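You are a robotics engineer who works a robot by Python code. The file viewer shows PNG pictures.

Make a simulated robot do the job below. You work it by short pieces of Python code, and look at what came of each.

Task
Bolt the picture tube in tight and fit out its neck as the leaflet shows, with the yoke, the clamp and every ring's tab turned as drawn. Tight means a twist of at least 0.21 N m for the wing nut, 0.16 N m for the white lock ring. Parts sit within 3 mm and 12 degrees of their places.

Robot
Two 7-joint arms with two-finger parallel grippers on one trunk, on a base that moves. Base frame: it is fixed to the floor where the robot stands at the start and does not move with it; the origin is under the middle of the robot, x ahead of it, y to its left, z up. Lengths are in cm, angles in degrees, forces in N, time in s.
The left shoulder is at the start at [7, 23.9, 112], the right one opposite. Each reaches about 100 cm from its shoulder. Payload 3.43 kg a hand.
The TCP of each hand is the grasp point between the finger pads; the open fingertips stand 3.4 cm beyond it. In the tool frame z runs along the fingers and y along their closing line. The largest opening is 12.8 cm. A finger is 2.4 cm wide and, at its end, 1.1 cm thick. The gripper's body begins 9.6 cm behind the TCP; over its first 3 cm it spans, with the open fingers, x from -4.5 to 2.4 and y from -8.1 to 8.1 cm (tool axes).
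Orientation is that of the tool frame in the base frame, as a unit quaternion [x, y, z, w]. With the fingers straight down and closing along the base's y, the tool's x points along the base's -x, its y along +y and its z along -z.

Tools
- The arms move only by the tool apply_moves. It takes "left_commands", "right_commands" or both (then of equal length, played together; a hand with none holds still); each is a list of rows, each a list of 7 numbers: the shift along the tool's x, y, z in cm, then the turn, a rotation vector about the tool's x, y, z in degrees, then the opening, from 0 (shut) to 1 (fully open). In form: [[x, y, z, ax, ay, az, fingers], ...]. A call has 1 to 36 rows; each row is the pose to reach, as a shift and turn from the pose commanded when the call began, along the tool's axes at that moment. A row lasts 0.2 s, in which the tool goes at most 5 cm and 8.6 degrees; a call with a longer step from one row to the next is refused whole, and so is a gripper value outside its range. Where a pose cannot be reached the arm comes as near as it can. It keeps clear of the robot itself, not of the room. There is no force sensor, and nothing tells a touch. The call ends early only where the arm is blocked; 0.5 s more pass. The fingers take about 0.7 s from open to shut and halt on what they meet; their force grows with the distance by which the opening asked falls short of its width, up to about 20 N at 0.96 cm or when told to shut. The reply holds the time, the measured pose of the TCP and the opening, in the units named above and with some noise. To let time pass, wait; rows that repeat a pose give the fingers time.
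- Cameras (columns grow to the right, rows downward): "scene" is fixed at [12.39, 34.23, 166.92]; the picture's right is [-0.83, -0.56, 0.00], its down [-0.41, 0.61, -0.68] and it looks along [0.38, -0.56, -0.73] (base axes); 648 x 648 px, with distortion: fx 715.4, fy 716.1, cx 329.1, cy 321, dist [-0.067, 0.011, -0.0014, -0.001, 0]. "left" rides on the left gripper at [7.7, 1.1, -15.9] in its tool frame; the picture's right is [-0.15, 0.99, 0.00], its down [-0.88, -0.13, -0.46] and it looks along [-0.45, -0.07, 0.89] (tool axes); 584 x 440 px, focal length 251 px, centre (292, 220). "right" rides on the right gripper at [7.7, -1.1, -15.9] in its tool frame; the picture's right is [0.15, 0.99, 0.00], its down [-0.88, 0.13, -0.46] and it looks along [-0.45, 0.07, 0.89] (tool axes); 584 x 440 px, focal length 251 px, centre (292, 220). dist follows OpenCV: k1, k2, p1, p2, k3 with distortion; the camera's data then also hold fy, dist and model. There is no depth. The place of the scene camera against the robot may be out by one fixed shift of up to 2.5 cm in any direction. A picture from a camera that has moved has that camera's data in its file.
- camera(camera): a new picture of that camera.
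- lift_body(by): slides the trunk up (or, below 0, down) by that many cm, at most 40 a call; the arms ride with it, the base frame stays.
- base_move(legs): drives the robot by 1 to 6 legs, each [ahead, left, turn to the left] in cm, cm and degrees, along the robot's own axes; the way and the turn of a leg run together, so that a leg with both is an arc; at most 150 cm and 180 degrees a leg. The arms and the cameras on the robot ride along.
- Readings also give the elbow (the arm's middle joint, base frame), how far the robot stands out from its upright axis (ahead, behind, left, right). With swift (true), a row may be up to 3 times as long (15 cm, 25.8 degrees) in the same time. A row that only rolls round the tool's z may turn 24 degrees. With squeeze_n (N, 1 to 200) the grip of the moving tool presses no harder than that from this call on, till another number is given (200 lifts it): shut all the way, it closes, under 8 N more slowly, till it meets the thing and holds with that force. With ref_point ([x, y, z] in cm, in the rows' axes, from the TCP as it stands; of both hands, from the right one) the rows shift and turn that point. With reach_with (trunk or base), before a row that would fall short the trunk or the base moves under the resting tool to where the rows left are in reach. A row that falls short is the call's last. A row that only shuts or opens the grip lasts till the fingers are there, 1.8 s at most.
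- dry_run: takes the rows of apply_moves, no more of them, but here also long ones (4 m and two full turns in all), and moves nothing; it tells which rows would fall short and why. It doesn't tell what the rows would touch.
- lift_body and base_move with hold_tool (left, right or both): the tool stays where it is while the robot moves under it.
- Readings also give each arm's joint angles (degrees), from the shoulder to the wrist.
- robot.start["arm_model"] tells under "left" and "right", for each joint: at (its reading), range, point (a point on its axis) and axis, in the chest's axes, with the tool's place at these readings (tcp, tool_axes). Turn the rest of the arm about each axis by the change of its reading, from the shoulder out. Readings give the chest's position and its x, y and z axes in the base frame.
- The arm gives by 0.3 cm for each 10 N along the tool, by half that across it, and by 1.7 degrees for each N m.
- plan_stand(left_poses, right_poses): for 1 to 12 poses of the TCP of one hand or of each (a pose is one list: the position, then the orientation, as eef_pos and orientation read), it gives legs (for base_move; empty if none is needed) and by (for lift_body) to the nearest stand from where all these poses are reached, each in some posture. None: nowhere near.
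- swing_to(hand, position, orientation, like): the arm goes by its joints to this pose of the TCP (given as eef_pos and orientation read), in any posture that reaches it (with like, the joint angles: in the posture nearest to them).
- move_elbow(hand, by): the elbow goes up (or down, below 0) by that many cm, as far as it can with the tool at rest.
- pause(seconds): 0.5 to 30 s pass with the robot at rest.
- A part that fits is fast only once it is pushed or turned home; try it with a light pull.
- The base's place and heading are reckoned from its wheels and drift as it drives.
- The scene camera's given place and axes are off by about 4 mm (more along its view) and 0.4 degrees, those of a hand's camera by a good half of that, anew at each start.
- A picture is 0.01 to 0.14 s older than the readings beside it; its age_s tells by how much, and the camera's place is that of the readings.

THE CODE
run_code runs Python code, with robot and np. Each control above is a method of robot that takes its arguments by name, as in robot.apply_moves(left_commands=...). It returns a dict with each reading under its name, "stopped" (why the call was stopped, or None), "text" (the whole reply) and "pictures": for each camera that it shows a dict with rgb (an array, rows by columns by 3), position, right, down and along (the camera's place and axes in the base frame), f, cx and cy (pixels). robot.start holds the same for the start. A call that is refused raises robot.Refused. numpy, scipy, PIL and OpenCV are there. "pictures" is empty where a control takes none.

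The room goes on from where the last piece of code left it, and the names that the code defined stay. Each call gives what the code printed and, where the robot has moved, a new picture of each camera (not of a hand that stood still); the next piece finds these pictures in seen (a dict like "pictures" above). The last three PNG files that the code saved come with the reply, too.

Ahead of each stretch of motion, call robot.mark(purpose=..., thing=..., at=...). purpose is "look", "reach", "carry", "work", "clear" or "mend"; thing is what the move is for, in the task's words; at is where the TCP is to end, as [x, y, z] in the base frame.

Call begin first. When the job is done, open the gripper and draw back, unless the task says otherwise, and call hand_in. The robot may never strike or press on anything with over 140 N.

Request:
begin()

```text
The code runs in /workdir/runs/start0.
clock: 0.0
left_eef_pos: [52.14, -2.42, 118.99]
left_orientation: [0.0, 1.0, 0.001, -0.001]
left_width: 12.8
left_joint angles: [109.4, 9.0, -67.4, 87.1, -70.2, 115.1, -93.5]
left_elbow: [46.92, 27.57, 127.38]
right_eef_pos: [34.03, -49.81, 117.07]
right_orientation: [0.0, 1.0, 0.001, -0.001]
right_width: 12.78
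right_joint angles: [20.4, 124.5, 0.1, 115.8, 129.2, -94.8, 21.1]
right_elbow: [1.48, -59.1, 135.73]
trunk travel left (down, up): [-60.0, 34.0]
robot x, y, heading: [-0.05, -0.16, 0.1]
stands out: [57.7, 29.9, 35.0, 68.0]
chest position: [0.33, -0.18, 111.85]
chest axes: [[1.0, 0.0, -0.0029], [0.0, 1.0, 0.0018], [0.0029, -0.0018, 1.0]]
at 0 s; pictures: scene, right, left
```

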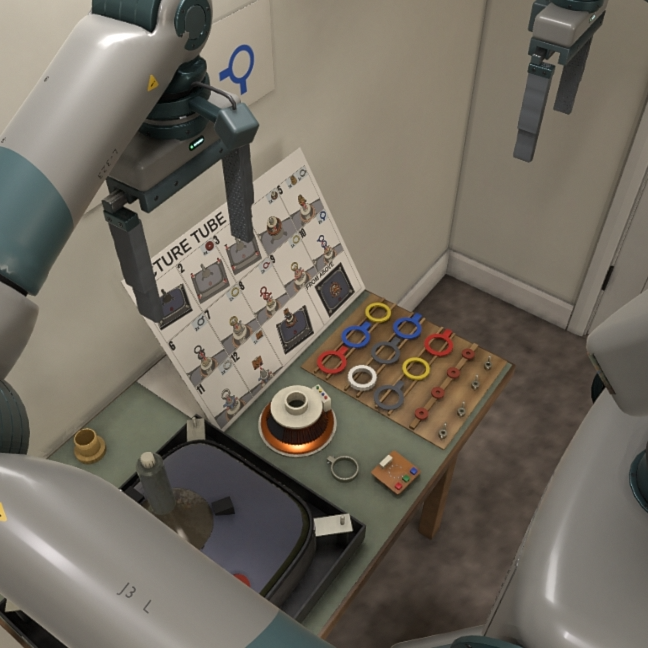

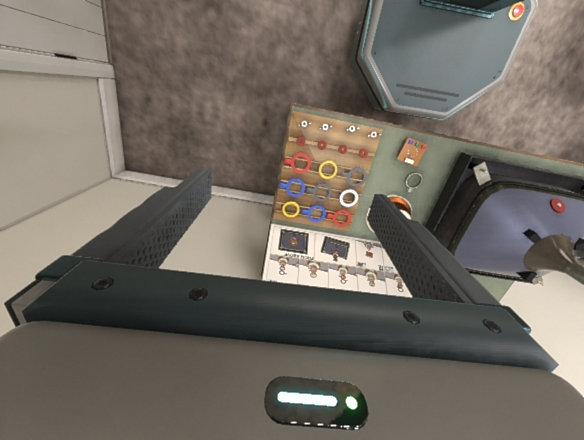

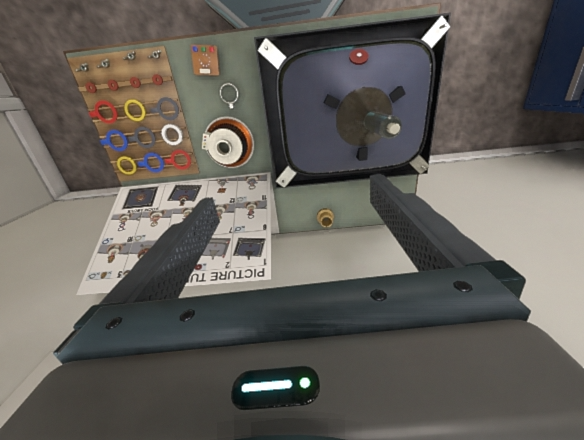

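```python
from PIL import Image
import cv2, os
print(robot.start.keys())
print({k:v for k,v in robot.start.items() if k not in ('pictures','text')})
P=robot.start['pictures']
for k,p in P.items():
    print(k,{a:b for a,b in p.items() if a!='rgb'})
def up(img,box,s,name):
    x0,y0,x1,y1=box
    im=Image.fromarray(img[y0:y1,x0:x1]).resize((int((x1-x0)*s),int((y1-y0)*s)),Image.LANCZOS)
    im.save(name)
up(P['scene']['rgb'],(110,130,390,440),4,'a.png')
up(P['left']['rgb'],(60,160,290,300),6,'b.png')
up(P['scene']['rgb'],(240,280,530,520),4,'c.png')
print(os.listdir('.'))
```

```text
dict_keys(['stopped', 'text', 'clock', 'left_eef_pos', 'left_orientation', 'left_width', 'left_joint angles', 'left_elbow', 'right_eef_pos', 'right_orientation', 'right_width', 'right_joint angles', 'right_elbow', 'trunk travel left (down, up)', 'robot x, y, heading', 'stands out', 'chest position', 'chest axes', 'pictures', 'arm_model'])
{'stopped': None, 'clock': 0.0, 'left_eef_pos': [52.14, -2.42, 118.99], 'left_orientation': [0.0, 1.0, 0.001, -0.001], 'left_width': 12.8, 'left_joint angles': [109.4, 9.0, -67.4, 87.1, -70.2, 115.1, -93.5], 'left_elbow': [46.92, 27.57, 127.38], 'right_eef_pos': [34.03, -49.81, 117.07], 'right_orientation': [0.0, 1.0, 0.001, -0.001], 'right_width': 12.78, 'right_joint angles': [20.4, 124.5, 0.1, 115.8, 129.2, -94.8, 21.1], 'right_elbow': [1.48, -59.1, 135.73], 'trunk travel left (down, up)': [-60.0, 34.0], 'robot x, y, heading': [-0.05, -0.16, 0.1], 'stands out': [57.7, 29.9, 35.0, 68.0], 'chest position': [0.33, -0.18, 111.85], 'chest axes': [[1.0, 0.0, -0.0029], [0.0, 1.0, 0.0018], [0.0029, -0.0018, 1.0]], 'arm_model': {'left': {'at': [109.45, 8.95, -67.43, 87.12, -70.22, 115.14, -93.5], 'range': [[-66.0, 170.0], [-23.0, 147.0], [-147.0, 147.0], [2.0, 144.0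], [-164.0, 164.0], [-115.0, 115.0], [-172.0, 172.0]], 'point': [[6.68, 16.53, 0.02], [6.68, 24.15, 0.01], [18.63, 26.16, 4.27], [46.56, 27.87, 15.54], [50.17, 18.81, 21.16], [51.39, -1.85, 30.95], [51.41, -1.86, 25.45]], 'axis': [[0.0, -1.0, 0.0018], [-0.3356, 0.0017, 0.942], [-0.9305, -0.1562, -0.3313], [0.3662, -0.3807, -0.8491], [-0.0533, 0.9024, -0.4276], [0.9981, 0.0611, 0.0046], [-0.0048, 0.0026, 1.0]], 'slides': [False, False, False, False, False, False, False], 'tcp': [51.5, -1.91, 7.35], 'tool_axes': [[-1.0, -0.0001, -0.0048], [-0.0001, 1.0, -0.0027], [0.0048, -0.0026, -1.0]]}, 'right': {'at': [20.43, 124.55, 0.13, 115.76, 129.21, -94.78, 21.12], 'range': [[-66.0, 170.0], [-23.0, 147.0], [-147.0, 147.0], [2.0, 144.0], [-164.0, 164.0], [-115.0, 115.0], [-172.0, 172.0]], 'point': [[6.68, -16.12, 0.08], [6.68, -23.74, 0.1], [4.11, -34.31, 6.94], [1.18, -58.98, 24.06], [11.93, -57.52, 27.06], [33.2, -49.3, 29.05], [33.23, -49.31, 23.55]], 'axis': [[0.0, -1.0, 0.0018], [-0.9361, -0.0006, -0.3517], [-0.1995, -0.8227, 0.5324], [-0.2918, 0.5685, 0.7692], [0.9292, 0.3593, 0.0869], [0.3603, -0.9328, 0.0043], [0.0049, -0.0027, -1.0]], 'slides': [False, False, False, False, False, False, False], 'tcp': [33.32, -49.36, 5.45], 'tool_axes': [[-1.0, 0.0, -0.0049], [0.0, 1.0, -0.0027], [0.0049, -0.0027, -1.0]]}}}
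scene {'position': array([ 12.39,  34.23, 166.92]), 'right': array([-0.8316, -0.5553,  0.    ]), 'down': array([-0.4081,  0.6113, -0.6781]), 'along': array([ 0.3765, -0.5639, -0.735 ]), 'f': 715.4, 'cx': 329.1, 'cy': 321.0, 'fy': 716.1, 'dist': array([-0.067 ,  0.011 , -0.0014, -0.001 ,  0.    ]), 'model': 'radial', 'age_s': 0.033}
right {'position': array([ 26.33, -51.05, 132.87]), 'right': array([-0.1465,  0.9892,  0.0021]), 'down': array([0.8813, 0.1296, 0.4544]), 'along': array([ 0.4491,  0.0684, -0.8909]), 'f': 251.4, 'cx': 292.0, 'cy': 220.0, 'age_s': 0.028}
left {'position': array([ 44.68,  -1.21, 135.01]), 'right': array([0.147 , 0.9891, 0.0016]), 'down': array([ 0.8808, -0.1316,  0.4549]), 'along': array([ 0.4502, -0.0655, -0.8906]), 'f': 251.4, 'cx': 292.0, 'cy': 220.0, 'age_s': 0.043}
['now.json', '.link', '.new', 'a.png', '.mark', 'c.png', '.shown', 'printed.txt', 'pics', 'b.png']
at 0 s; pictures: a.png, b.png, c.png
```

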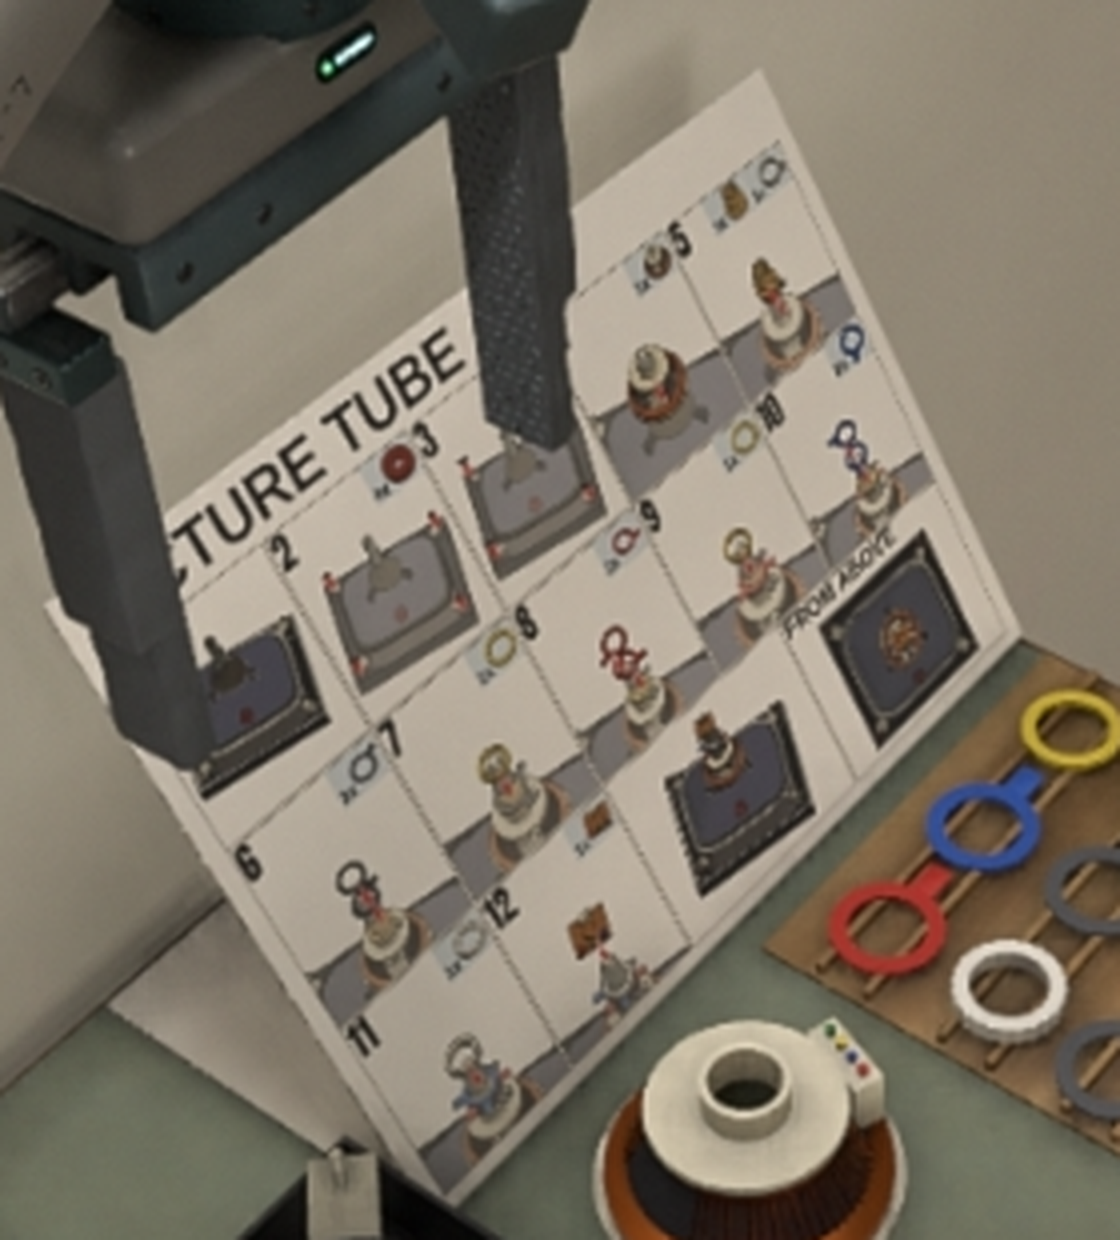

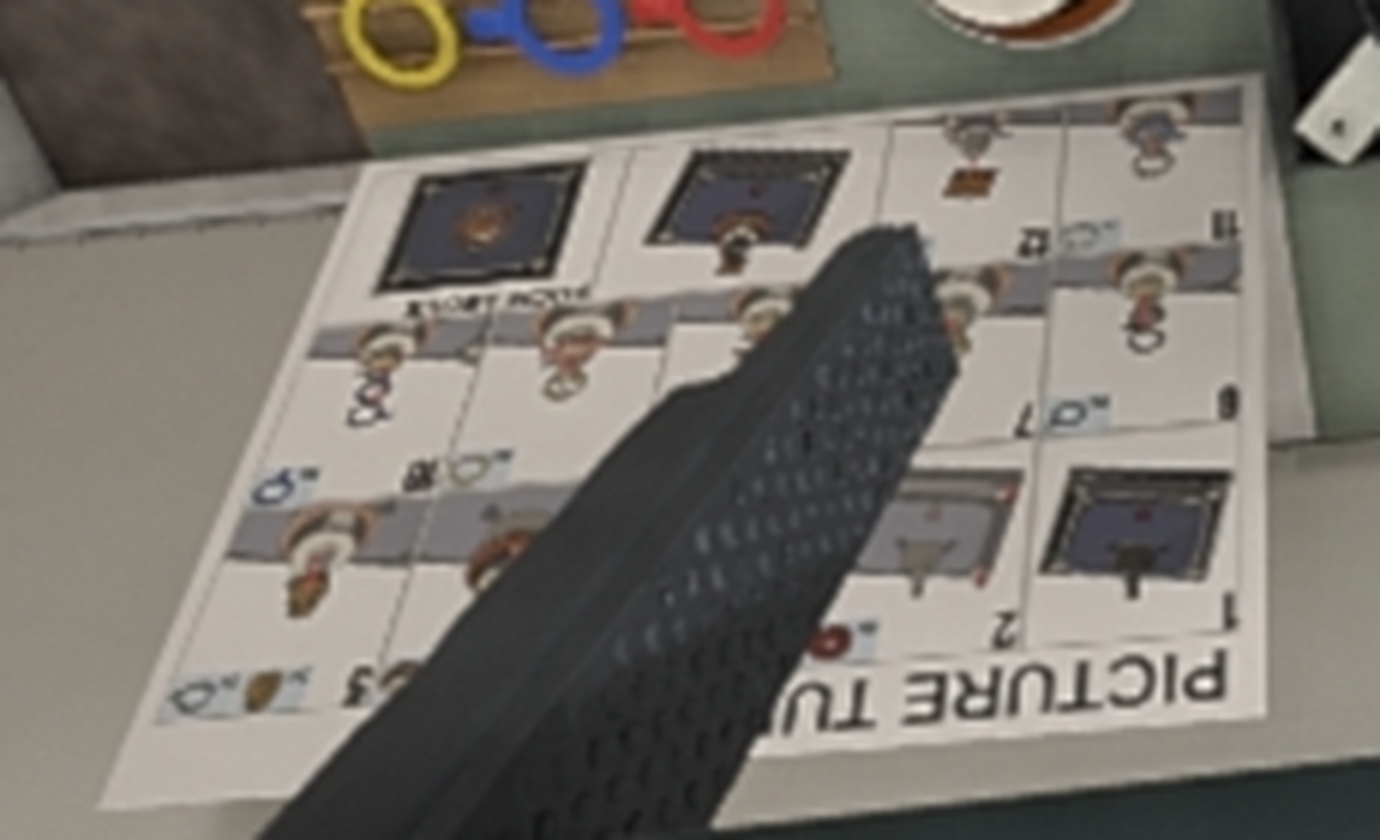

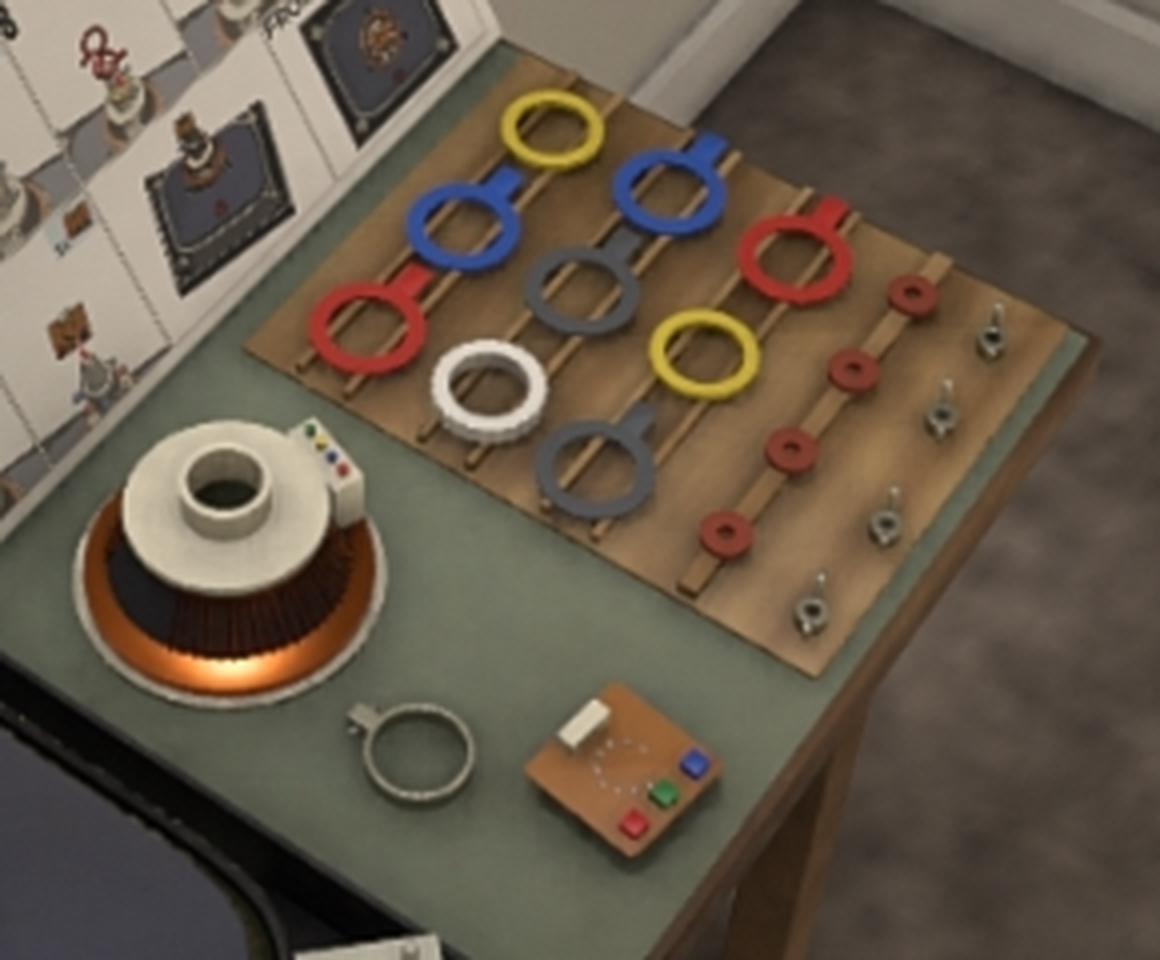

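```python
up(P['scene']['rgb'],(60,0,330,240),4,'a.png')
up(P['left']['rgb'],(240,0,470,240),5,'b.png')
up(P['scene']['rgb'],(0,380,380,648),3,'c.png')
print(os.listdir('pics'))
print(robot.start['text'])
```

```text
['001_scene.png', '001_right.png', '000_scene.png', '000_left.json', '001_right.json', '000_left.png', '000_scene.json', '000_right.png', '001_left.png', '001_left.json', '001_scene.json', '000_right.json']
clock: 0.0
left_eef_pos: [52.14, -2.42, 118.99]
left_orientation: [0.0, 1.0, 0.001, -0.001]
left_width: 12.8
left_joint angles: [109.4, 9.0, -67.4, 87.1, -70.2, 115.1, -93.5]
left_elbow: [46.92, 27.57, 127.38]
right_eef_pos: [34.03, -49.81, 117.07]
right_orientation: [0.0, 1.0, 0.001, -0.001]
right_width: 12.78
right_joint angles: [20.4, 124.5, 0.1, 115.8, 129.2, -94.8, 21.1]
right_elbow: [1.48, -59.1, 135.73]
trunk travel left (down, up): [-60.0, 34.0]
robot x, y, heading: [-0.05, -0.16, 0.1]
stands out: [57.7, 29.9, 35.0, 68.0]
chest position: [0.33, -0.18, 111.85]
chest axes: [[1.0, 0.0, -0.0029], [0.0, 1.0, 0.0018], [0.0029, -0.0018, 1.0]]
at 0 s; pictures: a.png, b.png, c.png
```

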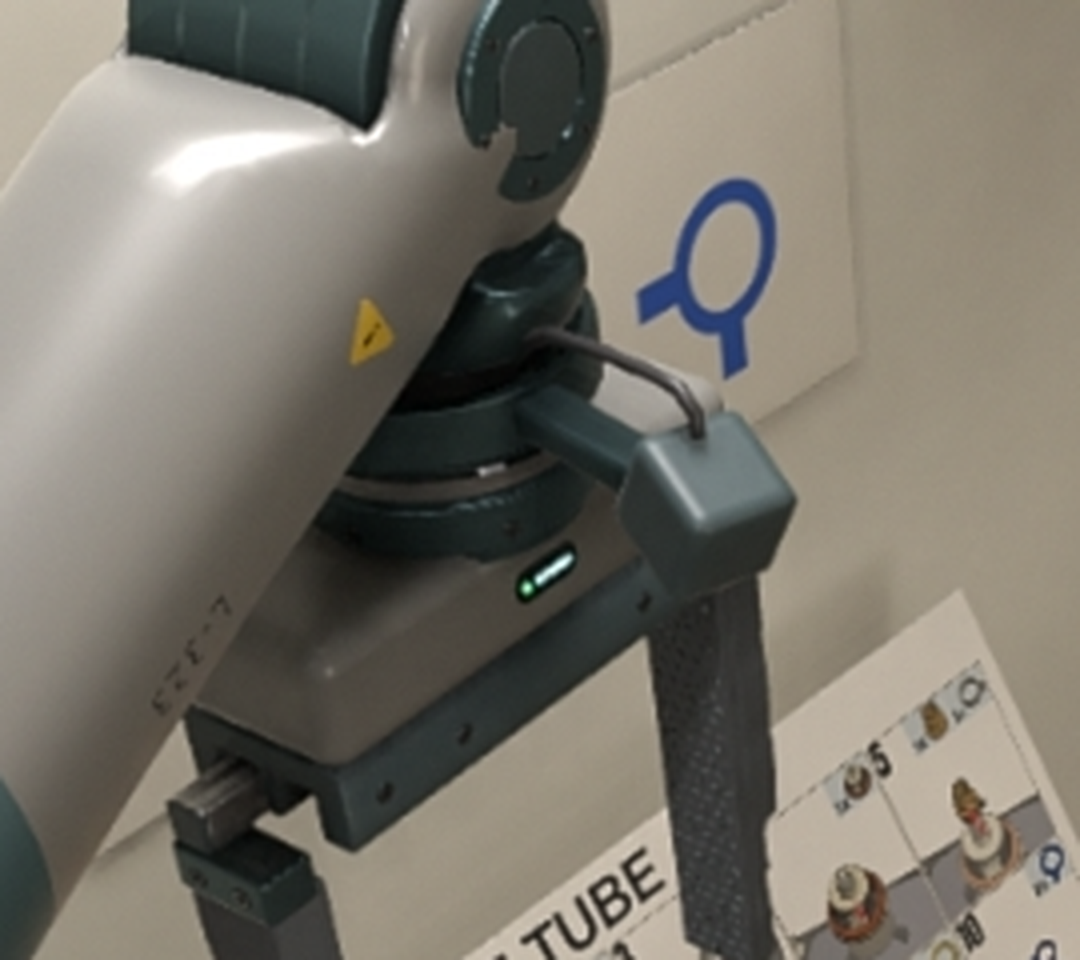

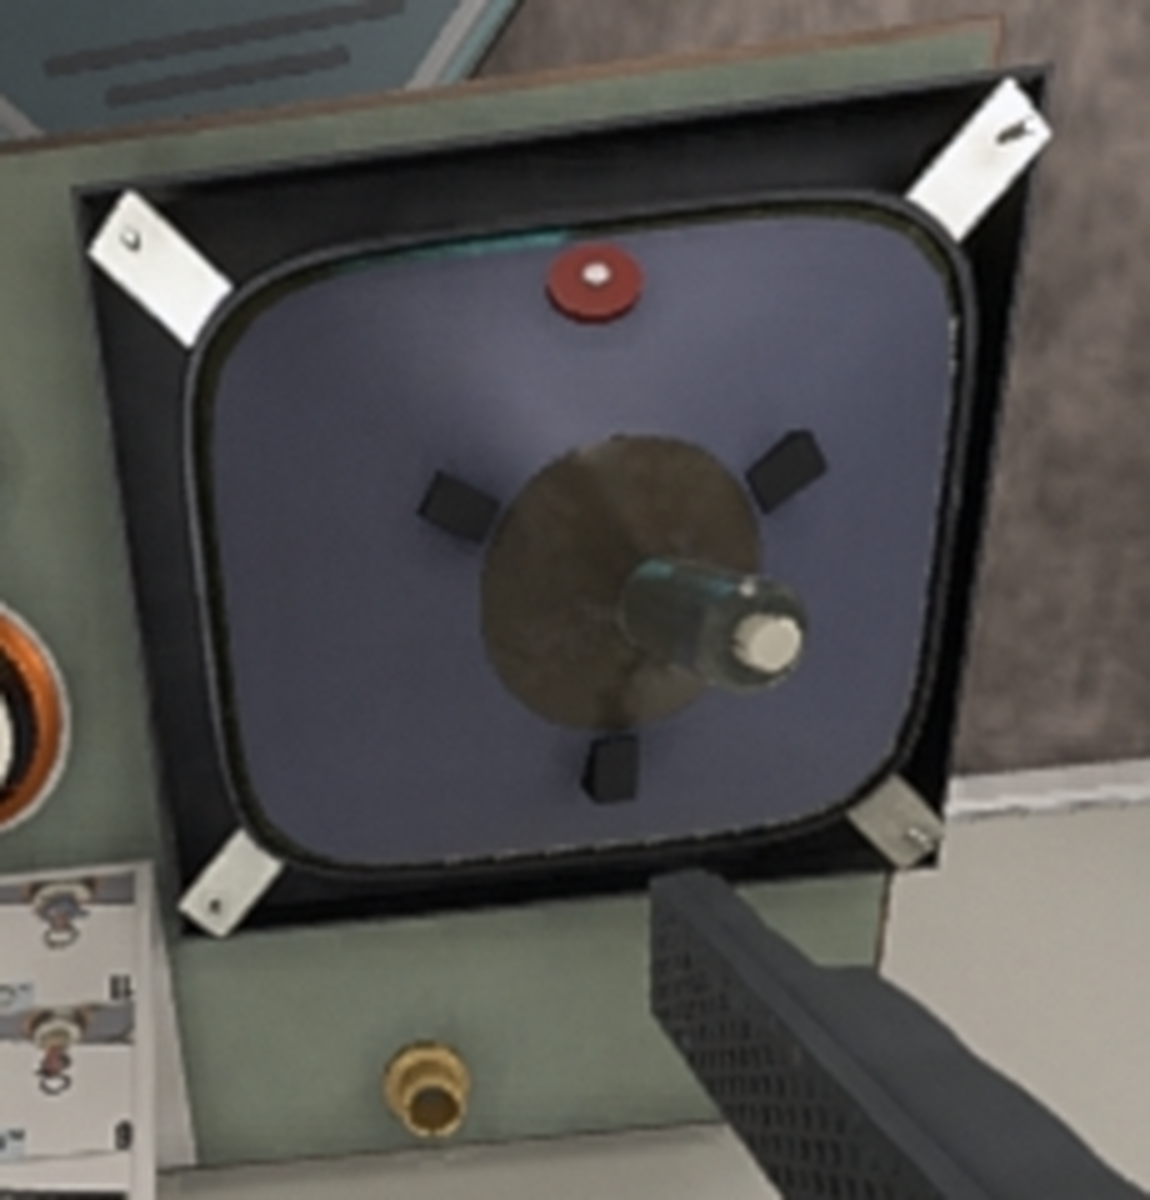

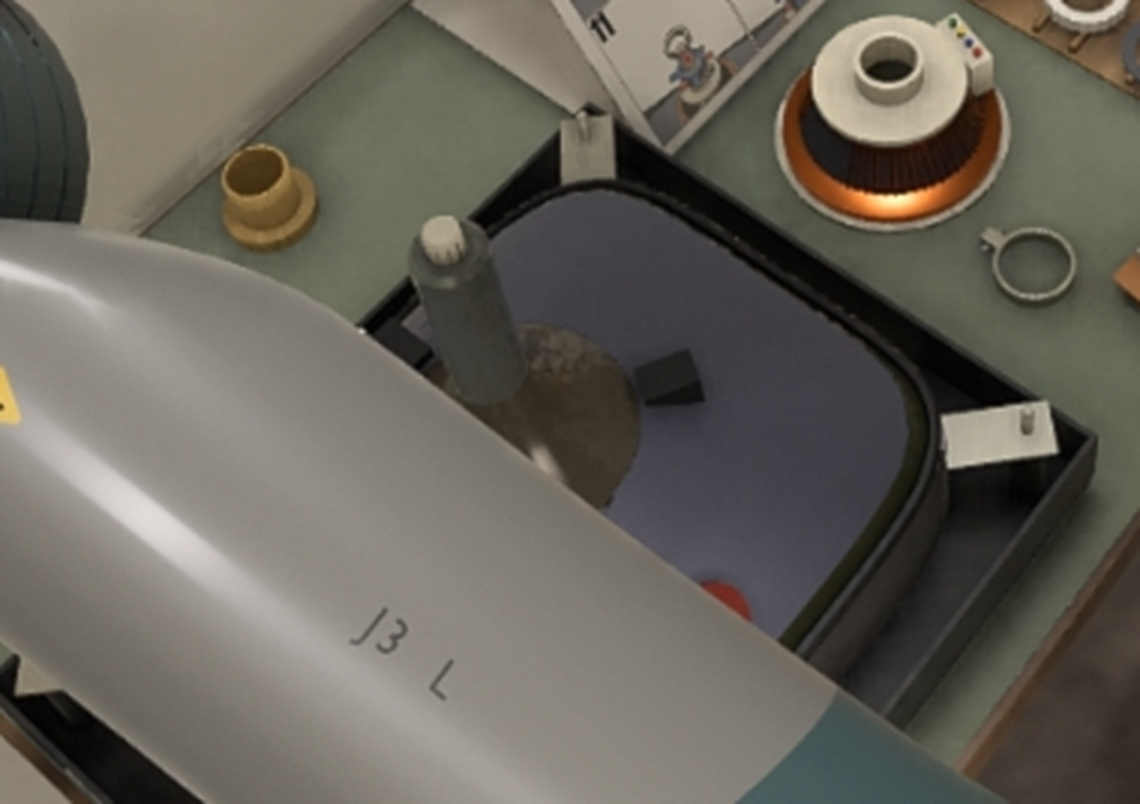

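```python
from scipy.spatial.transform import Rotation as Rot
from scipy.optimize import least_squares
np.set_printoptions(precision=2,suppress=True,linewidth=160)
def camK(p):
    return np.array([[p['f'],0,p['cx']],[0,p.get('fy',p['f']),p['cy']],[0,0,1.]])
def camR(p):
    M=np.stack([p['right'],p['down'],p['along']],1)
    U,_,V=np.linalg.svd(M); return U@V
def ray(p,uv):
    uv=np.array(uv,float).reshape(-1,1,2)
    d=np.array(p['dist'],float) if 'dist' in p else None
    n=cv2.undistortPoints(uv,camK(p),d).reshape(-1,2)
    v=np.c_[n,np.ones(len(n))]@camR(p).T
    v/=np.linalg.norm(v,axis=1,keepdims=True)
    return v[0] if len(v)==1 else v
def proj(p,X):
    X=np.array(X,float).reshape(-1,3)
    c=(X-p['position'])@camR(p)
    d=np.array(p['dist'],float) if 'dist' in p else np.zeros(5)
    uv,_=cv2.projectPoints(c,np.zeros(3),np.zeros(3),camK(p),d)
    uv=uv.reshape(-1,2)
    return uv[0] if len(uv)==1 else uv
def onz(p,uv,z):
    v=ray(p,uv); o=p['position']
    if v.ndim==1: return o+v*(z-o[2])/v[2]
    return o+v*((z-o[2])/v[:,2])[:,None]
def tri(obs):
    A=np.zeros((3,3));b=np.zeros(3)
    for p,uv in obs:
        v=ray(p,uv);M=np.eye(3)-np.outer(v,v);A+=M;b+=M@p['position']
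    X=np.linalg.solve(A,b)
    return X,[np.round(proj(p,X)-uv,1) for p,uv in obs]
S0,L0,R0=P['scene'],P['left'],P['right']
up(L0['rgb'],(55,30,265,200),6,'a.png')
up(R0['rgb'],(260,95,500,300),5,'b.png')
```

```text
at 0 s; pictures: a.png, b.png
```

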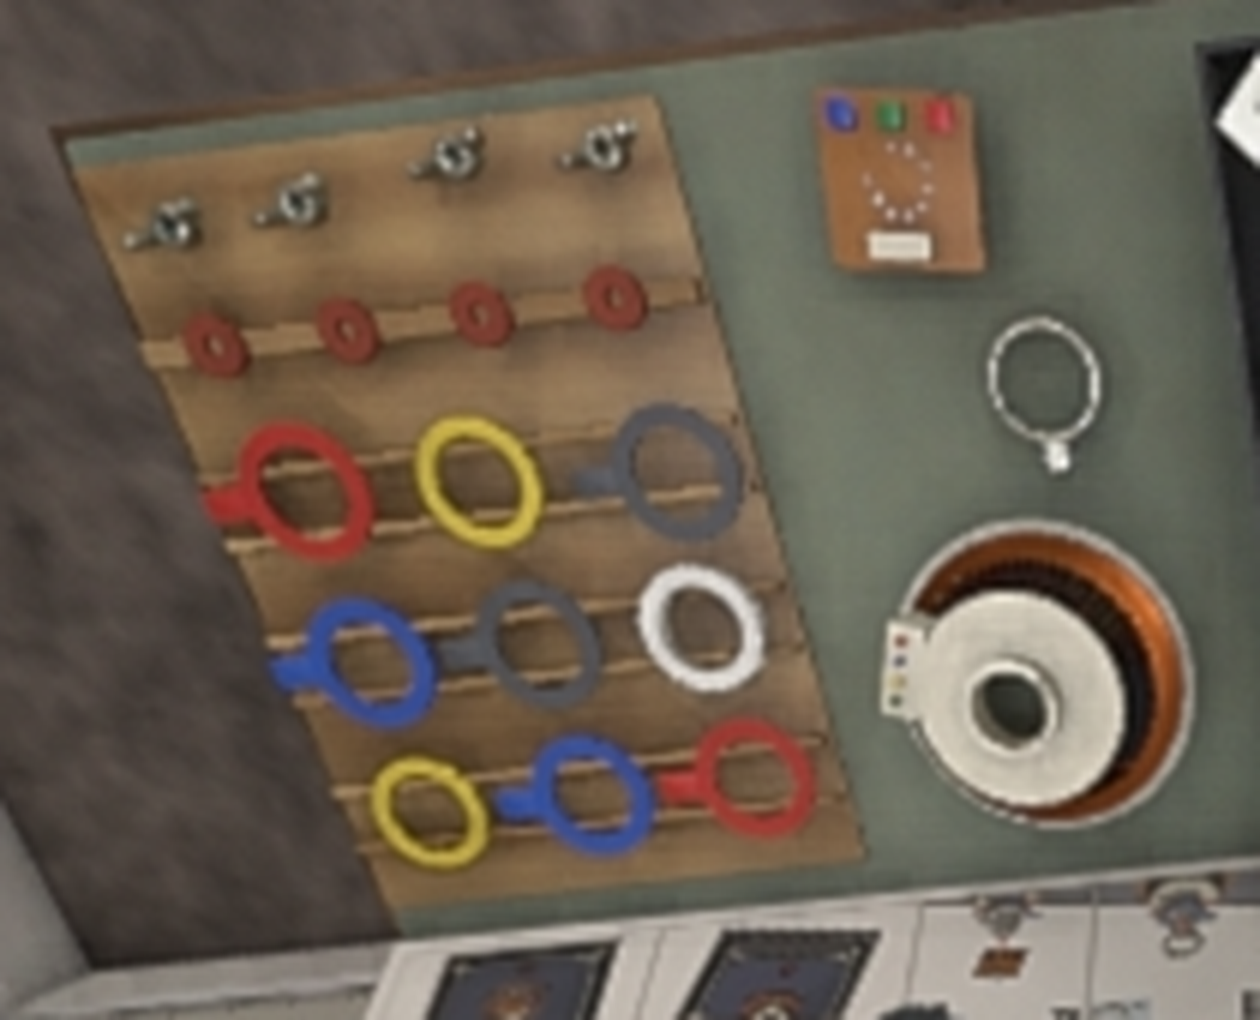

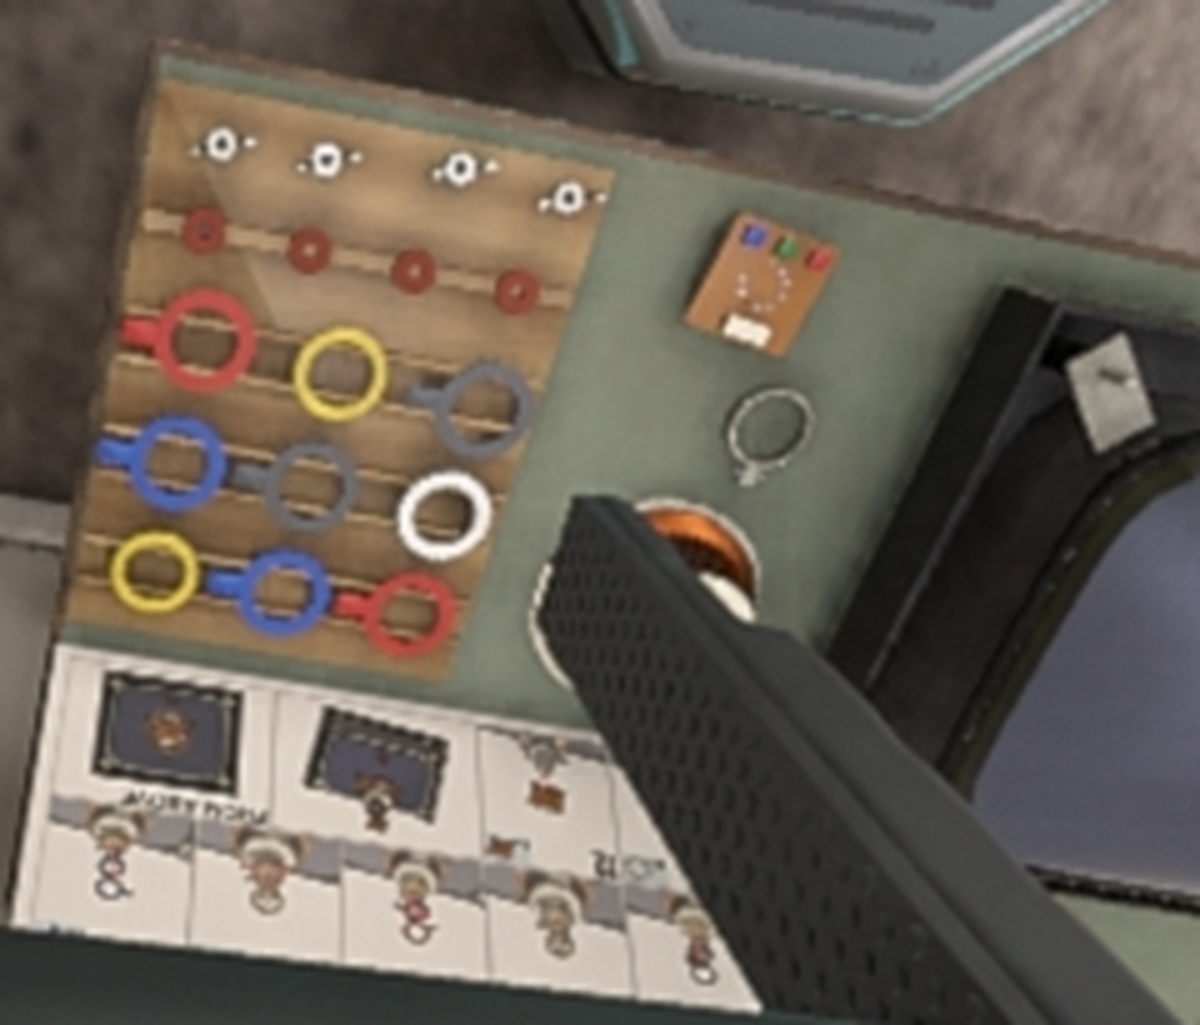

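```python
def z2(uv,org,s): return (org[0]+(uv[0]+.5)/s-.5, org[1]+(uv[1]+.5)/s-.5)
sS=lambda u,v:z2((u,v),(240,280),4)
sL=lambda u,v:z2((u,v),(55,30),6)
sR=lambda u,v:z2((u,v),(260,95),5)
F={'w1':(sS(912,294),sL(217,345),sR(204,229)),
'w2':(sS(853,369),sL(349,330),sR(309,250)),
'w3':(sS(791,449),sL(482,314),sR(413,271)),
'w4':(sS(726,533),sL(616,298),sR(516,291)),
'n1':(sS(991,340),sL(176,227),sR(221,145)),
'n2':(sS(941,417),sL(302,204),sR(326,160)),
'n3':(sS(885,524),sL(456,157),sR(460,168)),
'n4':(sS(812,612),sL(606,150),sR(568,197)),
'redA':(sS(795,258),sL(306,492),sR(205,341)),
'yelA':(sS(705,353),sL(479,482),sR(340,374)),
'gryA':(sS(595,468),sL(678,471),sR(483,409)),
'bluA':(sS(669,191),sL(371,663),sR(178,463)),
'gryB':(sS(582,290),sL(540,644),sR(311,487)),
'white':(sS(489,385),sL(701,628),sR(445,516)),
'yelB':(sS(552,128),sL(430,812),sR(155,572)),
'bluB':(sS(464,225),sL(592,795),sR(284,593)),
'redB':(sS(367,327),sL(755,778),sR(410,615)),
'clamp':(sS(419,750),sL(1044,381),sR(770,429)),
'pcb_green':(sS(664,791),sL(890,114),sR(787,247)),
'board_c1':(sS(818,675),sL(657,96),sR(615,172)),
'board_c2':(sS(243,346),sL(866,857),sR(447,681)),
'table_c':(sS(1103,340),sL(50,129),sR(156,37)),
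}
for k,(a,b,c) in F.items():
    X,e=tri([(L0,b),(R0,c)]); X2,e2=tri([(S0,a),(L0,b),(R0,c)])
    print(k,X,e,'|',X2,e2, 'scene resid',proj(S0,X)-a)
```

```text
w1 [ 36.73 -47.35  68.6 ] [array([-0. , -0.7]), array([-0.3,  0.6])] | [ 36.91 -47.26  69.5 ] [array([1.3, 2.9]), array([-2.1,  0. ]), array([0.1, 2. ])] scene resid [1.63 6.3 ]
w2 [ 36.98 -42.02  68.62] [array([-0. , -0.8]), array([-0.3,  0.6])] | [ 37.16 -41.99  69.5 ] [array([1.3, 3. ]), array([-2. , -0.1]), array([-0.,  2.])] scene resid [1.57 6.48]
w3 [ 37.22 -36.67  68.67] [array([-0. , -0.8]), array([-0.4,  0.6])] | [ 37.4  -36.69  69.5 ] [array([1.3, 2.9]), array([-1.8, -0.1]), array([-0.,  2.])] scene resid [1.53 6.3 ]
w4 [ 37.45 -31.32  68.74] [array([-0., -1.]), array([-0.5,  0.7])] | [ 37.62 -31.38  69.5 ] [array([1.3, 2.7]), array([-1.6, -0.3]), array([-0.1,  2. ])] scene resid [1.55 6.11]
n1 [ 32.78 -47.14  68.24] [array([-0.1, -0.6]), array([-0.3,  0.5])] | [ 32.97 -47.06  69.18] [array([0.9, 2.8]), array([-2.4, -0.1]), array([0.1, 1.8])] scene resid [1.14 6.36]
n2 [ 32.75 -42.01  68.31] [array([-0.1, -0.9]), array([-0.4,  0.7])] | [ 32.94 -41.99  69.19] [array([0.9, 2.8]), array([-2.2, -0.3]), array([-0.,  2.])] scene resid [1.17 6.3 ]
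n3 [ 32.18 -35.54  68.47] [array([-0.1, -1.1]), array([-0.5,  0.8])] | [ 32.38 -35.58  69.29] [array([1.1, 2.7]), array([-2. , -0.5]), array([-0.2,  2.1])] scene resid [1.41 6.26]
n4 [ 32.75 -29.96  68.43] [array([-0.1, -1.3]), array([-0.6,  0.9])] | [ 32.93 -30.05  69.22] [array([0.9, 2.7]), array([-1.9, -0.7]), array([-0.3,  2.2])] scene resid [1.09 6.31]
redA [ 42.2  -46.4   68.68] [array([ 0. , -0.6]), array([-0.3,  0.5])] | [ 42.31 -46.34  69.44] [array([1.1, 2.7]), array([-1.6,  0.1]), array([-0. ,  1.7])] scene resid [1.39 5.49]
yelA [ 42.85 -39.21  68.87] [array([ 0. , -0.7]), array([-0.3,  0.6])] | [ 42.97 -39.21  69.58] [array([1.3, 2.6]), array([-1.4,  0. ]), array([-0.1,  1.8])] scene resid [1.5  5.51]
gryA [ 43.65 -31.29  68.59] [array([ 0. , -0.7]), array([-0.3,  0.5])] | [ 43.8  -31.34  69.36] [array([1.7, 3. ]), array([-1.4,  0.2]), array([0. , 1.9])] scene resid [2.02 6.27]
bluA [ 48.87 -46.77  68.82] [array([ 0. , -0.5]), array([-0.2,  0.5])] | [ 48.97 -46.71  69.5 ] [array([1.4, 2.6]), array([-1.2,  0.3]), array([-0. ,  1.7])] scene resid [1.79 5.12]
gryB [ 49.19 -39.43  68.76] [array([ 0. , -0.5]), array([-0.2,  0.4])] | [ 49.28 -39.42  69.45] [array([1.4, 2.7]), array([-1.2,  0.3]), array([-0. ,  1.7])] scene resid [1.67 5.42]
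white [ 49.49 -32.08  69.61] [array([ 0.1, -0.6]), array([-0.3,  0.5])] | [ 49.6  -32.11  70.21] [array([1.6, 2.6]), array([-0.9,  0.2]), array([-0.1,  1.7])] scene resid [1.93 5.14]
yelB [ 55.28 -47.06  68.96] [array([ 0. , -0.3]), array([-0.1,  0.3])] | [ 55.37 -47.    69.61] [array([1.6, 2.9]), array([-1.1,  0.6]), array([0. , 1.5])] scene resid [1.99 5.24]
bluB [ 55.58 -39.69  68.92] [array([ 0.1, -0.5]), array([-0.2,  0.4])] | [ 55.65 -39.68  69.55] [array([1.5, 2.7]), array([-1. ,  0.4]), array([-0. ,  1.6])] scene resid [1.69 5.16]
redB [ 55.9  -32.34  68.94] [array([ 0.1, -0.5]), array([-0.2,  0.4])] | [ 56.   -32.36  69.5 ] [array([1.8, 2.7]), array([-0.7,  0.4]), array([-0. ,  1.6])] scene resid [2.14 5.03]
clamp [ 42.59 -15.88  68.51] [array([ 0.1, -1.1]), array([-0.6,  0.8])] | [ 42.73 -16.    69.1 ] [array([1.7, 2.4]), array([-0.8, -0.3]), array([-0.3,  1.9])] scene resid [1.97 5.35]
pcb_green [ 33.37 -18.95  69.4 ] [array([ 0. , -1.5]), array([-0.8,  1. ])] | [ 33.59 -19.1   70.12] [array([1.6, 2.7]), array([-1.4, -0.6]), array([-0.4,  2.3])] scene resid [1.92 6.52]
board_c1 [ 31.32 -27.77  67.7 ] [array([-0.1, -1.2]), array([-0.6,  0.8])] | [ 31.5  -27.9   68.55] [array([0.6, 2.7]), array([-2.1, -0.8]), array([-0.2,  2. ])] scene resid [0.57 6.73]
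board_c2 [ 60.18 -28.94  68.22] [array([ 0.1, -0.6]), array([-0.2,  0.5])] | [ 60.28 -28.97  68.74] [array([1.8, 2.6]), array([-0.5,  0.3]), array([-0.1,  1.6])] scene resid [2.26 4.82]
table_c [ 28.76 -50.98  67.01] [array([-0.2, -1.5]), array([-0.6,  1.2])] | [ 29.01 -50.84  68.01] [array([1. , 2.8]), array([-2.7, -1. ]), array([-0.2,  2.6])] scene resid [1.48 6.38]
at 0 s; pictures: none, as the robot has not moved
```

```python
# scene camera shift fit
pts=[(tri([(L0,b),(R0,c)])[0],a) for a,b,c in F.values()]
def shifted(p,d):
    q=dict(p);q['position']=p['position']+d;return q
r=least_squares(lambda d:np.concatenate([proj(shifted(S0,d),X)-a for X,a in pts]),np.zeros(3));print(r.x,np.std(r.fun))
dS=r.x
S0s=shifted(S0,dS)
sS2=lambda u,v:z2((u,v),(0,380),3)
sL2=lambda u,v:z2((u,v),(240,0),5)
sS3=lambda u,v:z2((u,v),(110,130),4)
sL3=lambda u,v:z2((u,v),(60,160),6)
G={'studNR_top':(sS2(1027,411),sL2(131,236)),'studFR_top':(sS2(583,114),sL2(214,906)),
'necktop':(sS2(443,233),sL2(771,643)),'brass_top':(sS2(256,172),sL2(433,1108)),
'yoke_top':(sS(226,479),sL(1012,709)),
'leaf_BL':(sS3(450,1205),sL3(1262,75)),'leaf_BR':(sS3(1022,638),sL3(362,163)),'leaf_TR':(sS3(760,70),sL3(100,808)),'leaf_TL':(sS3(47,603),sL3(1267,716)),
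'frameNR':(sS2(1097,437),sL2(74,187)),'frameFR':(sS2(592,103),sL2(182,940)),
}
GX={}
for k,(a,b) in G.items():
    X,e=tri([(S0s,a),(L0,b)]);GX[k]=X;print(k,X,e)
print(onz(L0,sL2(1020,130),77),onz(L0,sL2(925,838),77))
print(robot.start['arm_model'])
```

```text
[-0.56  0.26 -0.97] 0.44602620894425116
studNR_top [36.2  -5.08 76.  ] [array([-0.5,  0.2]), array([-0.3, -0.3])]
studFR_top [63.44 -6.17 76.63] [array([0.8, 0.1]), array([0.3, 0.4])]
necktop [ 50.79  11.36 100.18] [array([-1. , -0.2]), array([-0.5, -0.7])]
brass_top [79.07  3.75 70.55] [array([-0.2, -0.1]), array([-0. , -0.1])]
yoke_top [ 54.03 -19.13  73.79] [array([-0.4,  0.1]), array([-0.3, -0.2])]
leaf_BL [62.61 -9.94 69.17] [array([-1.6, -0.1]), array([-0.7, -0.7])]
leaf_BR [ 61.44 -52.89  66.81] [array([ 0.9, -0.8]), array([1., 0.])]
leaf_TR [ 75.91 -52.16  94.45] [array([ 0. , -0.3]), array([ 0.3, -0.2])]
leaf_TL [ 78.26 -10.62  94.04] [array([-0.4, -0.3]), array([-0.1, -0.3])]
frameNR [33.7  -7.32 72.44] [array([-0.7,  0.3]), array([-0.5, -0.4])]
frameFR [66.   -8.6  72.76] [array([-1. , -0.1]), array([-0.4, -0.5])]
[38.03 28.36 77.  ] [64.86 27.28 77.  ]
{'left': {'at': [109.45, 8.95, -67.43, 87.12, -70.22, 115.14, -93.5], 'range': [[-66.0, 170.0], [-23.0, 147.0], [-147.0, 147.0], [2.0, 144.0], [-164.0, 164.0], [-115.0, 115.0], [-172.0, 172.0]], 'point': [[6.68, 16.53, 0.02], [6.68, 24.15, 0.01], [18.63, 26.16, 4.27], [46.56, 27.87, 15.54], [50.17, 18.81, 21.16], [51.39, -1.85, 30.95], [51.41, -1.86, 25.45]], 'axis': [[0.0, -1.0, 0.0018], [-0.3356, 0.0017, 0.942], [-0.9305, -0.1562, -0.3313], [0.3662, -0.3807, -0.8491], [-0.0533, 0.9024, -0.4276], [0.9981, 0.0611, 0.0046], [-0.0048, 0.0026, 1.0]], 'slides': [False, False, False, False, False, False, False], 'tcp': [51.5, -1.91, 7.35], 'tool_axes': [[-1.0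, -0.0001, -0.0048], [-0.0001, 1.0, -0.0027], [0.0048, -0.0026, -1.0]]}, 'right': {'at': [20.43, 124.55, 0.13, 115.76, 129.21, -94.78, 21.12], 'range': [[-66.0, 170.0], [-23.0, 147.0], [-147.0, 147.0], [2.0, 144.0], [-164.0, 164.0], [-115.0, 115.0], [-172.0, 172.0]], 'point': [[6.68, -16.12, 0.08], [6.68, -23.74, 0.1], [4.11, -34.31, 6.94], [1.18, -58.98, 24.06], [11.93, -57.52, 27.06], [33.2, -49.3, 29.05], [33.23, -49.31, 23.55]], 'axis': [[0.0, -1.0, 0.0018], [-0.9361, -0.0006, -0.3517], [-0.1995, -0.8227, 0.5324], [-0.2918, 0.5685, 0.7692], [0.9292, 0.3593, 0.0869], [0.3603, -0.9328, 0.0043], [0.0049, -0.0027, -1.0]], 'slides': [False, False, False, False, False, False, False], 'tcp': [33.32, -49.36, 5.45], 'tool_axes': [[-1.0, 0.0, -0.0049], [0.0, 1.0, -0.0027], [0.0049, -0.0027, -1.0]]}}
at 0 s; pictures: none, as the robot has not moved
```

```python
import time
t=time.time()
rs=[robot.camera(camera='scene') for i in range(8)]
print(time.time()-t)
print(rs[0]['text'])
for r in rs: print(r.get('clock'),r.get('right_eef_pos'),r.get('right_orientation'),r.get('right_width'),r.get('right_joint angles'))
rs2=[robot.camera(camera='right') for i in range(6)]
for r in rs2: p=r['pictures']['right'];print(p['position'].tolist(),p['right'].tolist(),p['along'].tolist(),r.get('right_eef_pos'),r.get('right_orientation'))
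avg=np.mean([r['pictures']['scene']['rgb'].astype(float) for r in rs],0).astype(np.uint8)
up(avg,(250,230,380,370),8,'a.png')
print([m for m in dir(robot) if not m.startswith('_')])
```

```text
5.7935264110565186
taken
None None None None None
None None None None None
None None None None None
None None None None None
None None None None None
None None None None None
None None None None None
None None None None None
[26.33, -51.05, 132.87] [-0.1465, 0.9892, 0.0021] [0.4491, 0.0684, -0.8909] None None
[26.33, -51.05, 132.87] [-0.1465, 0.9892, 0.0021] [0.4491, 0.0684, -0.8909] None None
[26.33, -51.05, 132.87] [-0.1465, 0.9892, 0.0021] [0.4491, 0.0684, -0.8909] None None
[26.33, -51.05, 132.87] [-0.1465, 0.9892, 0.0021] [0.4491, 0.0684, -0.8909] None None
[26.33, -51.05, 132.87] [-0.1465, 0.9892, 0.0021] [0.4491, 0.0684, -0.8909] None None
[26.33, -51.05, 132.87] [-0.1465, 0.9892, 0.0021] [0.4491, 0.0684, -0.8909] None None
['Refused', 'start']
at 0 s; pictures: a.png
```

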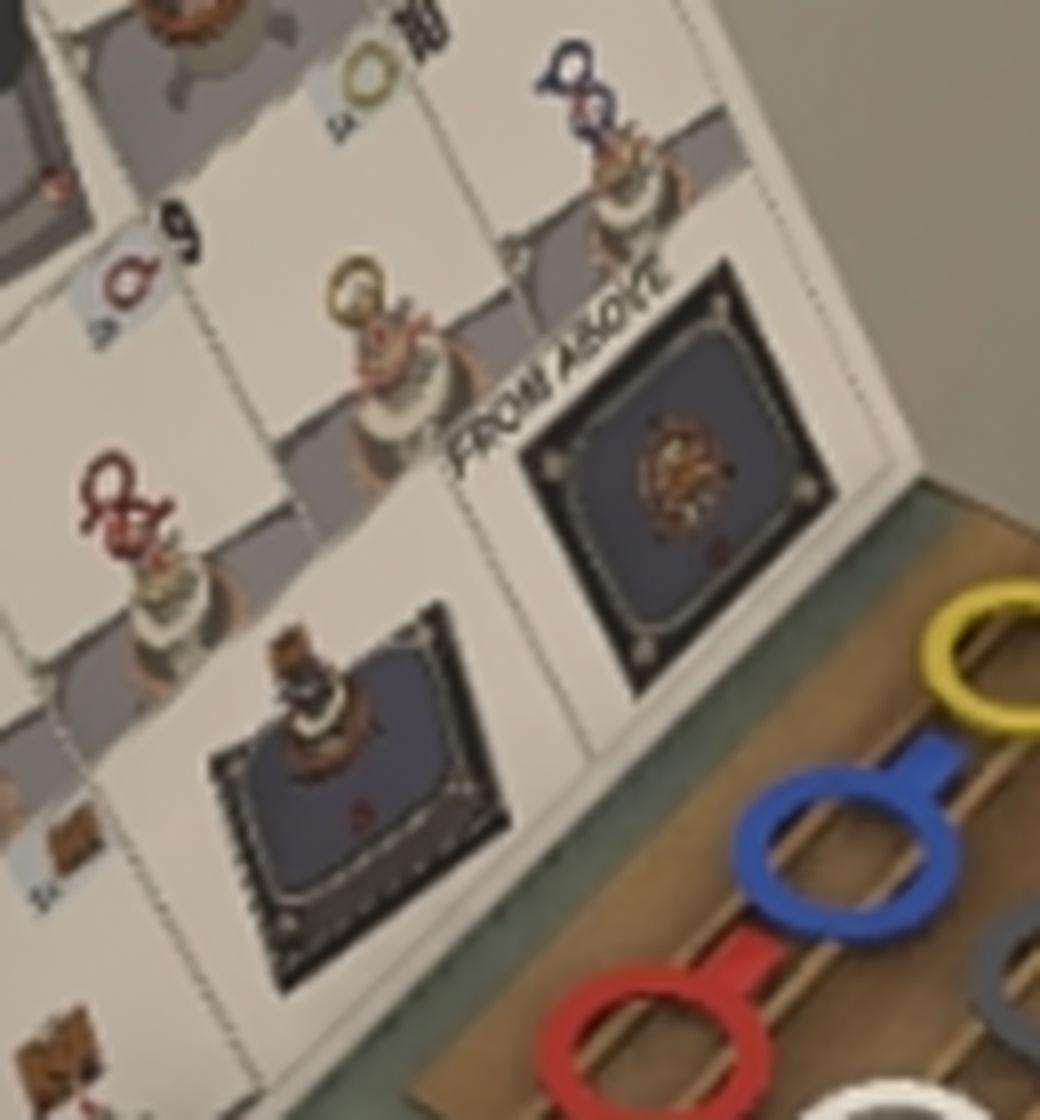

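```python
from scipy.spatial.transform import Slerp
RD=Rot.from_matrix(np.diag([-1.,1,-1]))
def ori(yaw=0,lean=0):
    return Rot.from_euler('z',yaw,degrees=True)*Rot.from_euler('y',-lean,degrees=True)*RD
st=robot.start
cmd={h:[np.array(st[h+'_eef_pos']),RD,12.8] for h in('left','right')}
last=st; LOG=[]
def meas(h,r=None):
    r=r or last
    return np.array(r[h+'_eef_pos']),Rot.from_quat(r[h+'_orientation'])
def path(h,wps,smooth=2.0):
    """wps: (pos, Rot or None, width or None, cm per row). returns list of (pos,Rot,width)"""
    p,R,w=cmd[h]; T=[0];Ps=[p];Rs=[R];Ws=[w]
    for wp in wps:
        q=np.array(wp[0],float) if wp[0] is not None else Ps[-1]
        Q=wp[1] if len(wp)>1 and wp[1] is not None else Rs[-1]
        ww=wp[2] if len(wp)>2 and wp[2] is not None else Ws[-1]
        v=wp[3] if len(wp)>3 else 4.2
        ang=np.degrees((Rs[-1].inv()*Q).magnitude())
        T.append(T[-1]+max(np.linalg.norm(q-Ps[-1])/v,ang/7.8,abs(ww-Ws[-1])/3.5,0.05));Ps.append(q);Rs.append(Q);Ws.append(ww)
    T=np.array(T);Ps=np.array(Ps);sl=Slerp(T,Rot.concatenate(Rs))
    n=int(np.ceil(T[-1]+smooth)); k=(T[-1]+smooth)/n; out=[]
    for i in range(1,n+1):
        ts=np.clip(i*k-np.linspace(0,smooth,9),0,T[-1])
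        out.append((np.array([np.interp(ts,T,Ps[:,j]).mean() for j in range(3)]),sl(ts).mean(),np.interp(ts,T,Ws).mean()))
    out[-1]=(Ps[-1],Rs[-1],Ws[-1])
    return out
def torows(h,seq):
    p,R,_=cmd[h];rows=[];prev=np.zeros(3)
    for q,Q,w in seq:
        rv=(R.inv()*Q).as_rotvec(degrees=True);a=np.linalg.norm(rv)
        if a>1e-6:
            alt=rv*(a-360)/a
            if np.linalg.norm(alt-prev)<np.linalg.norm(rv-prev): rv=alt
        prev=rv
        rows.append([float(x) for x in np.r_[R.inv().apply(q-p),rv,np.clip(w/12.8,0,1)]])
    return rows
def report(r,hs):
    for h in hs:
        p,R=meas(h,r)
        print(h,'pos',p,'err',p-cmd[h][0],'rot err',(R*cmd[h][1].inv()).as_rotvec(degrees=True),'w',r[h+'_width'],'J',r[h+'_joint angles'],'elb',r[h+'_elbow'])
    print('t',r['clock'],'stopped',r['stopped'])
def play(seqs,quiet=False,**kw):
    global last
    n=max(len(s) for s in seqs.values())
    seqs={h:s+[s[-1]]*(n-len(s)) for h,s in seqs.items()}
    for i in range(0,n,36):
        a={h+'_commands':torows(h,s[i:i+36]) for h,s in seqs.items()}
        r=robot.apply_moves(**a,**kw); last=r
        for h,s in seqs.items(): cmd[h]=list(s[i:i+36][-1])
        LOG.append((r,{h:list(cmd[h]) for h in cmd}))
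        if r['stopped']:
            print('STOPPED',r['text']); break
    if not quiet: report(r,seqs.keys())
    return r
def go(h,wps,smooth=2.0,**kw): return play({h:path(h,wps,smooth)},**kw)
def dry(h,wps):
    seq=path(h,wps); k=max(1,int(np.ceil(len(seq)/35))); seq=seq[::-1][::k][::-1]
    r=robot.dry_run(**{h+'_commands':torows(h,seq)}); print(len(seq),r['text'])
print(onz(L0,sL2(160,1170),68),onz(L0,sL2(740,1122),68),onz(S0s,sS2(412,5),68),onz(S0s,sS2(140,235),68))
Rl=ori(-2.5,33)
camL=np.array([52.5,-33,96.6])+2.5*np.array([-.866,0,.5])+2*np.array([.5,0,.866])
tcpL=camL-Rl.apply([7.7,-1.1,-15.9]);print(tcpL)
dry('right',[(tcpL,Rl,3.6)])
```

```text
[ 82.27 -13.04  68.  ] [84.16 22.21 68.  ] [ 81.83 -10.29  68.  ] [83.05  9.27 68.  ]
[ 66.49 -32.56  90.44]
13 every row is in reach
at 0 s; pictures: scene
```

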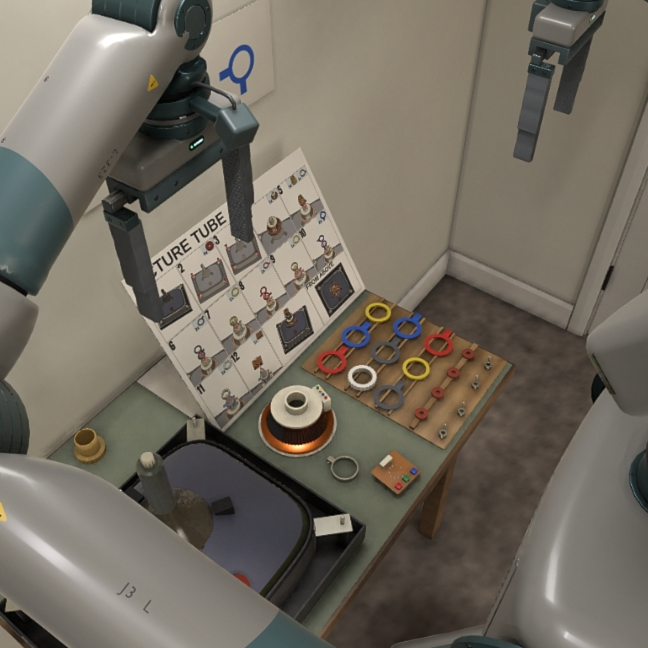

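```python
Rl=ori(-2.7,33)
camL=np.array([52.2,-39.5,96.6])+2.0*np.array([-.866,0,.5])+2*np.array([.5,0,.866])
tcpL=camL-Rl.apply([7.7,-1.1,-15.9]);print(tcpL)
robot.mark(purpose='look',thing='leaflet',at=tcpL.tolist())
r=go('right',[(tcpL,Rl,12.8)])
def grab(cam,n=4):
    ps=[robot.camera(camera=cam)['pictures'][cam] for i in range(n)]
    p=dict(ps[-1]);p['rgb']=np.clip(np.mean([q['rgb'].astype(float) for q in ps],0)+.5,0,255).astype(np.uint8);return p
V={}
V['leaf1']=grab('right',8)
im=V['leaf1']['rgb'][::-1,::-1]
up(im,(0,110,584,440),3,'a.png')
print(r['pictures'].keys())
```

```text
[ 66.62 -39.11  90.19]
right pos [ 66.42 -38.85  90.18] err [-0.2   0.26 -0.01] rot err [0.25 0.33 0.26] w 12.78 J [-46.8, 133.7, 22.5, 112.7, 65.7, -34.0, 77.5] elb [31.4, -54.04, 130.64]
t 4.0 stopped None
dict_keys([])
at 4 s; pictures: scene, right, a.png
```

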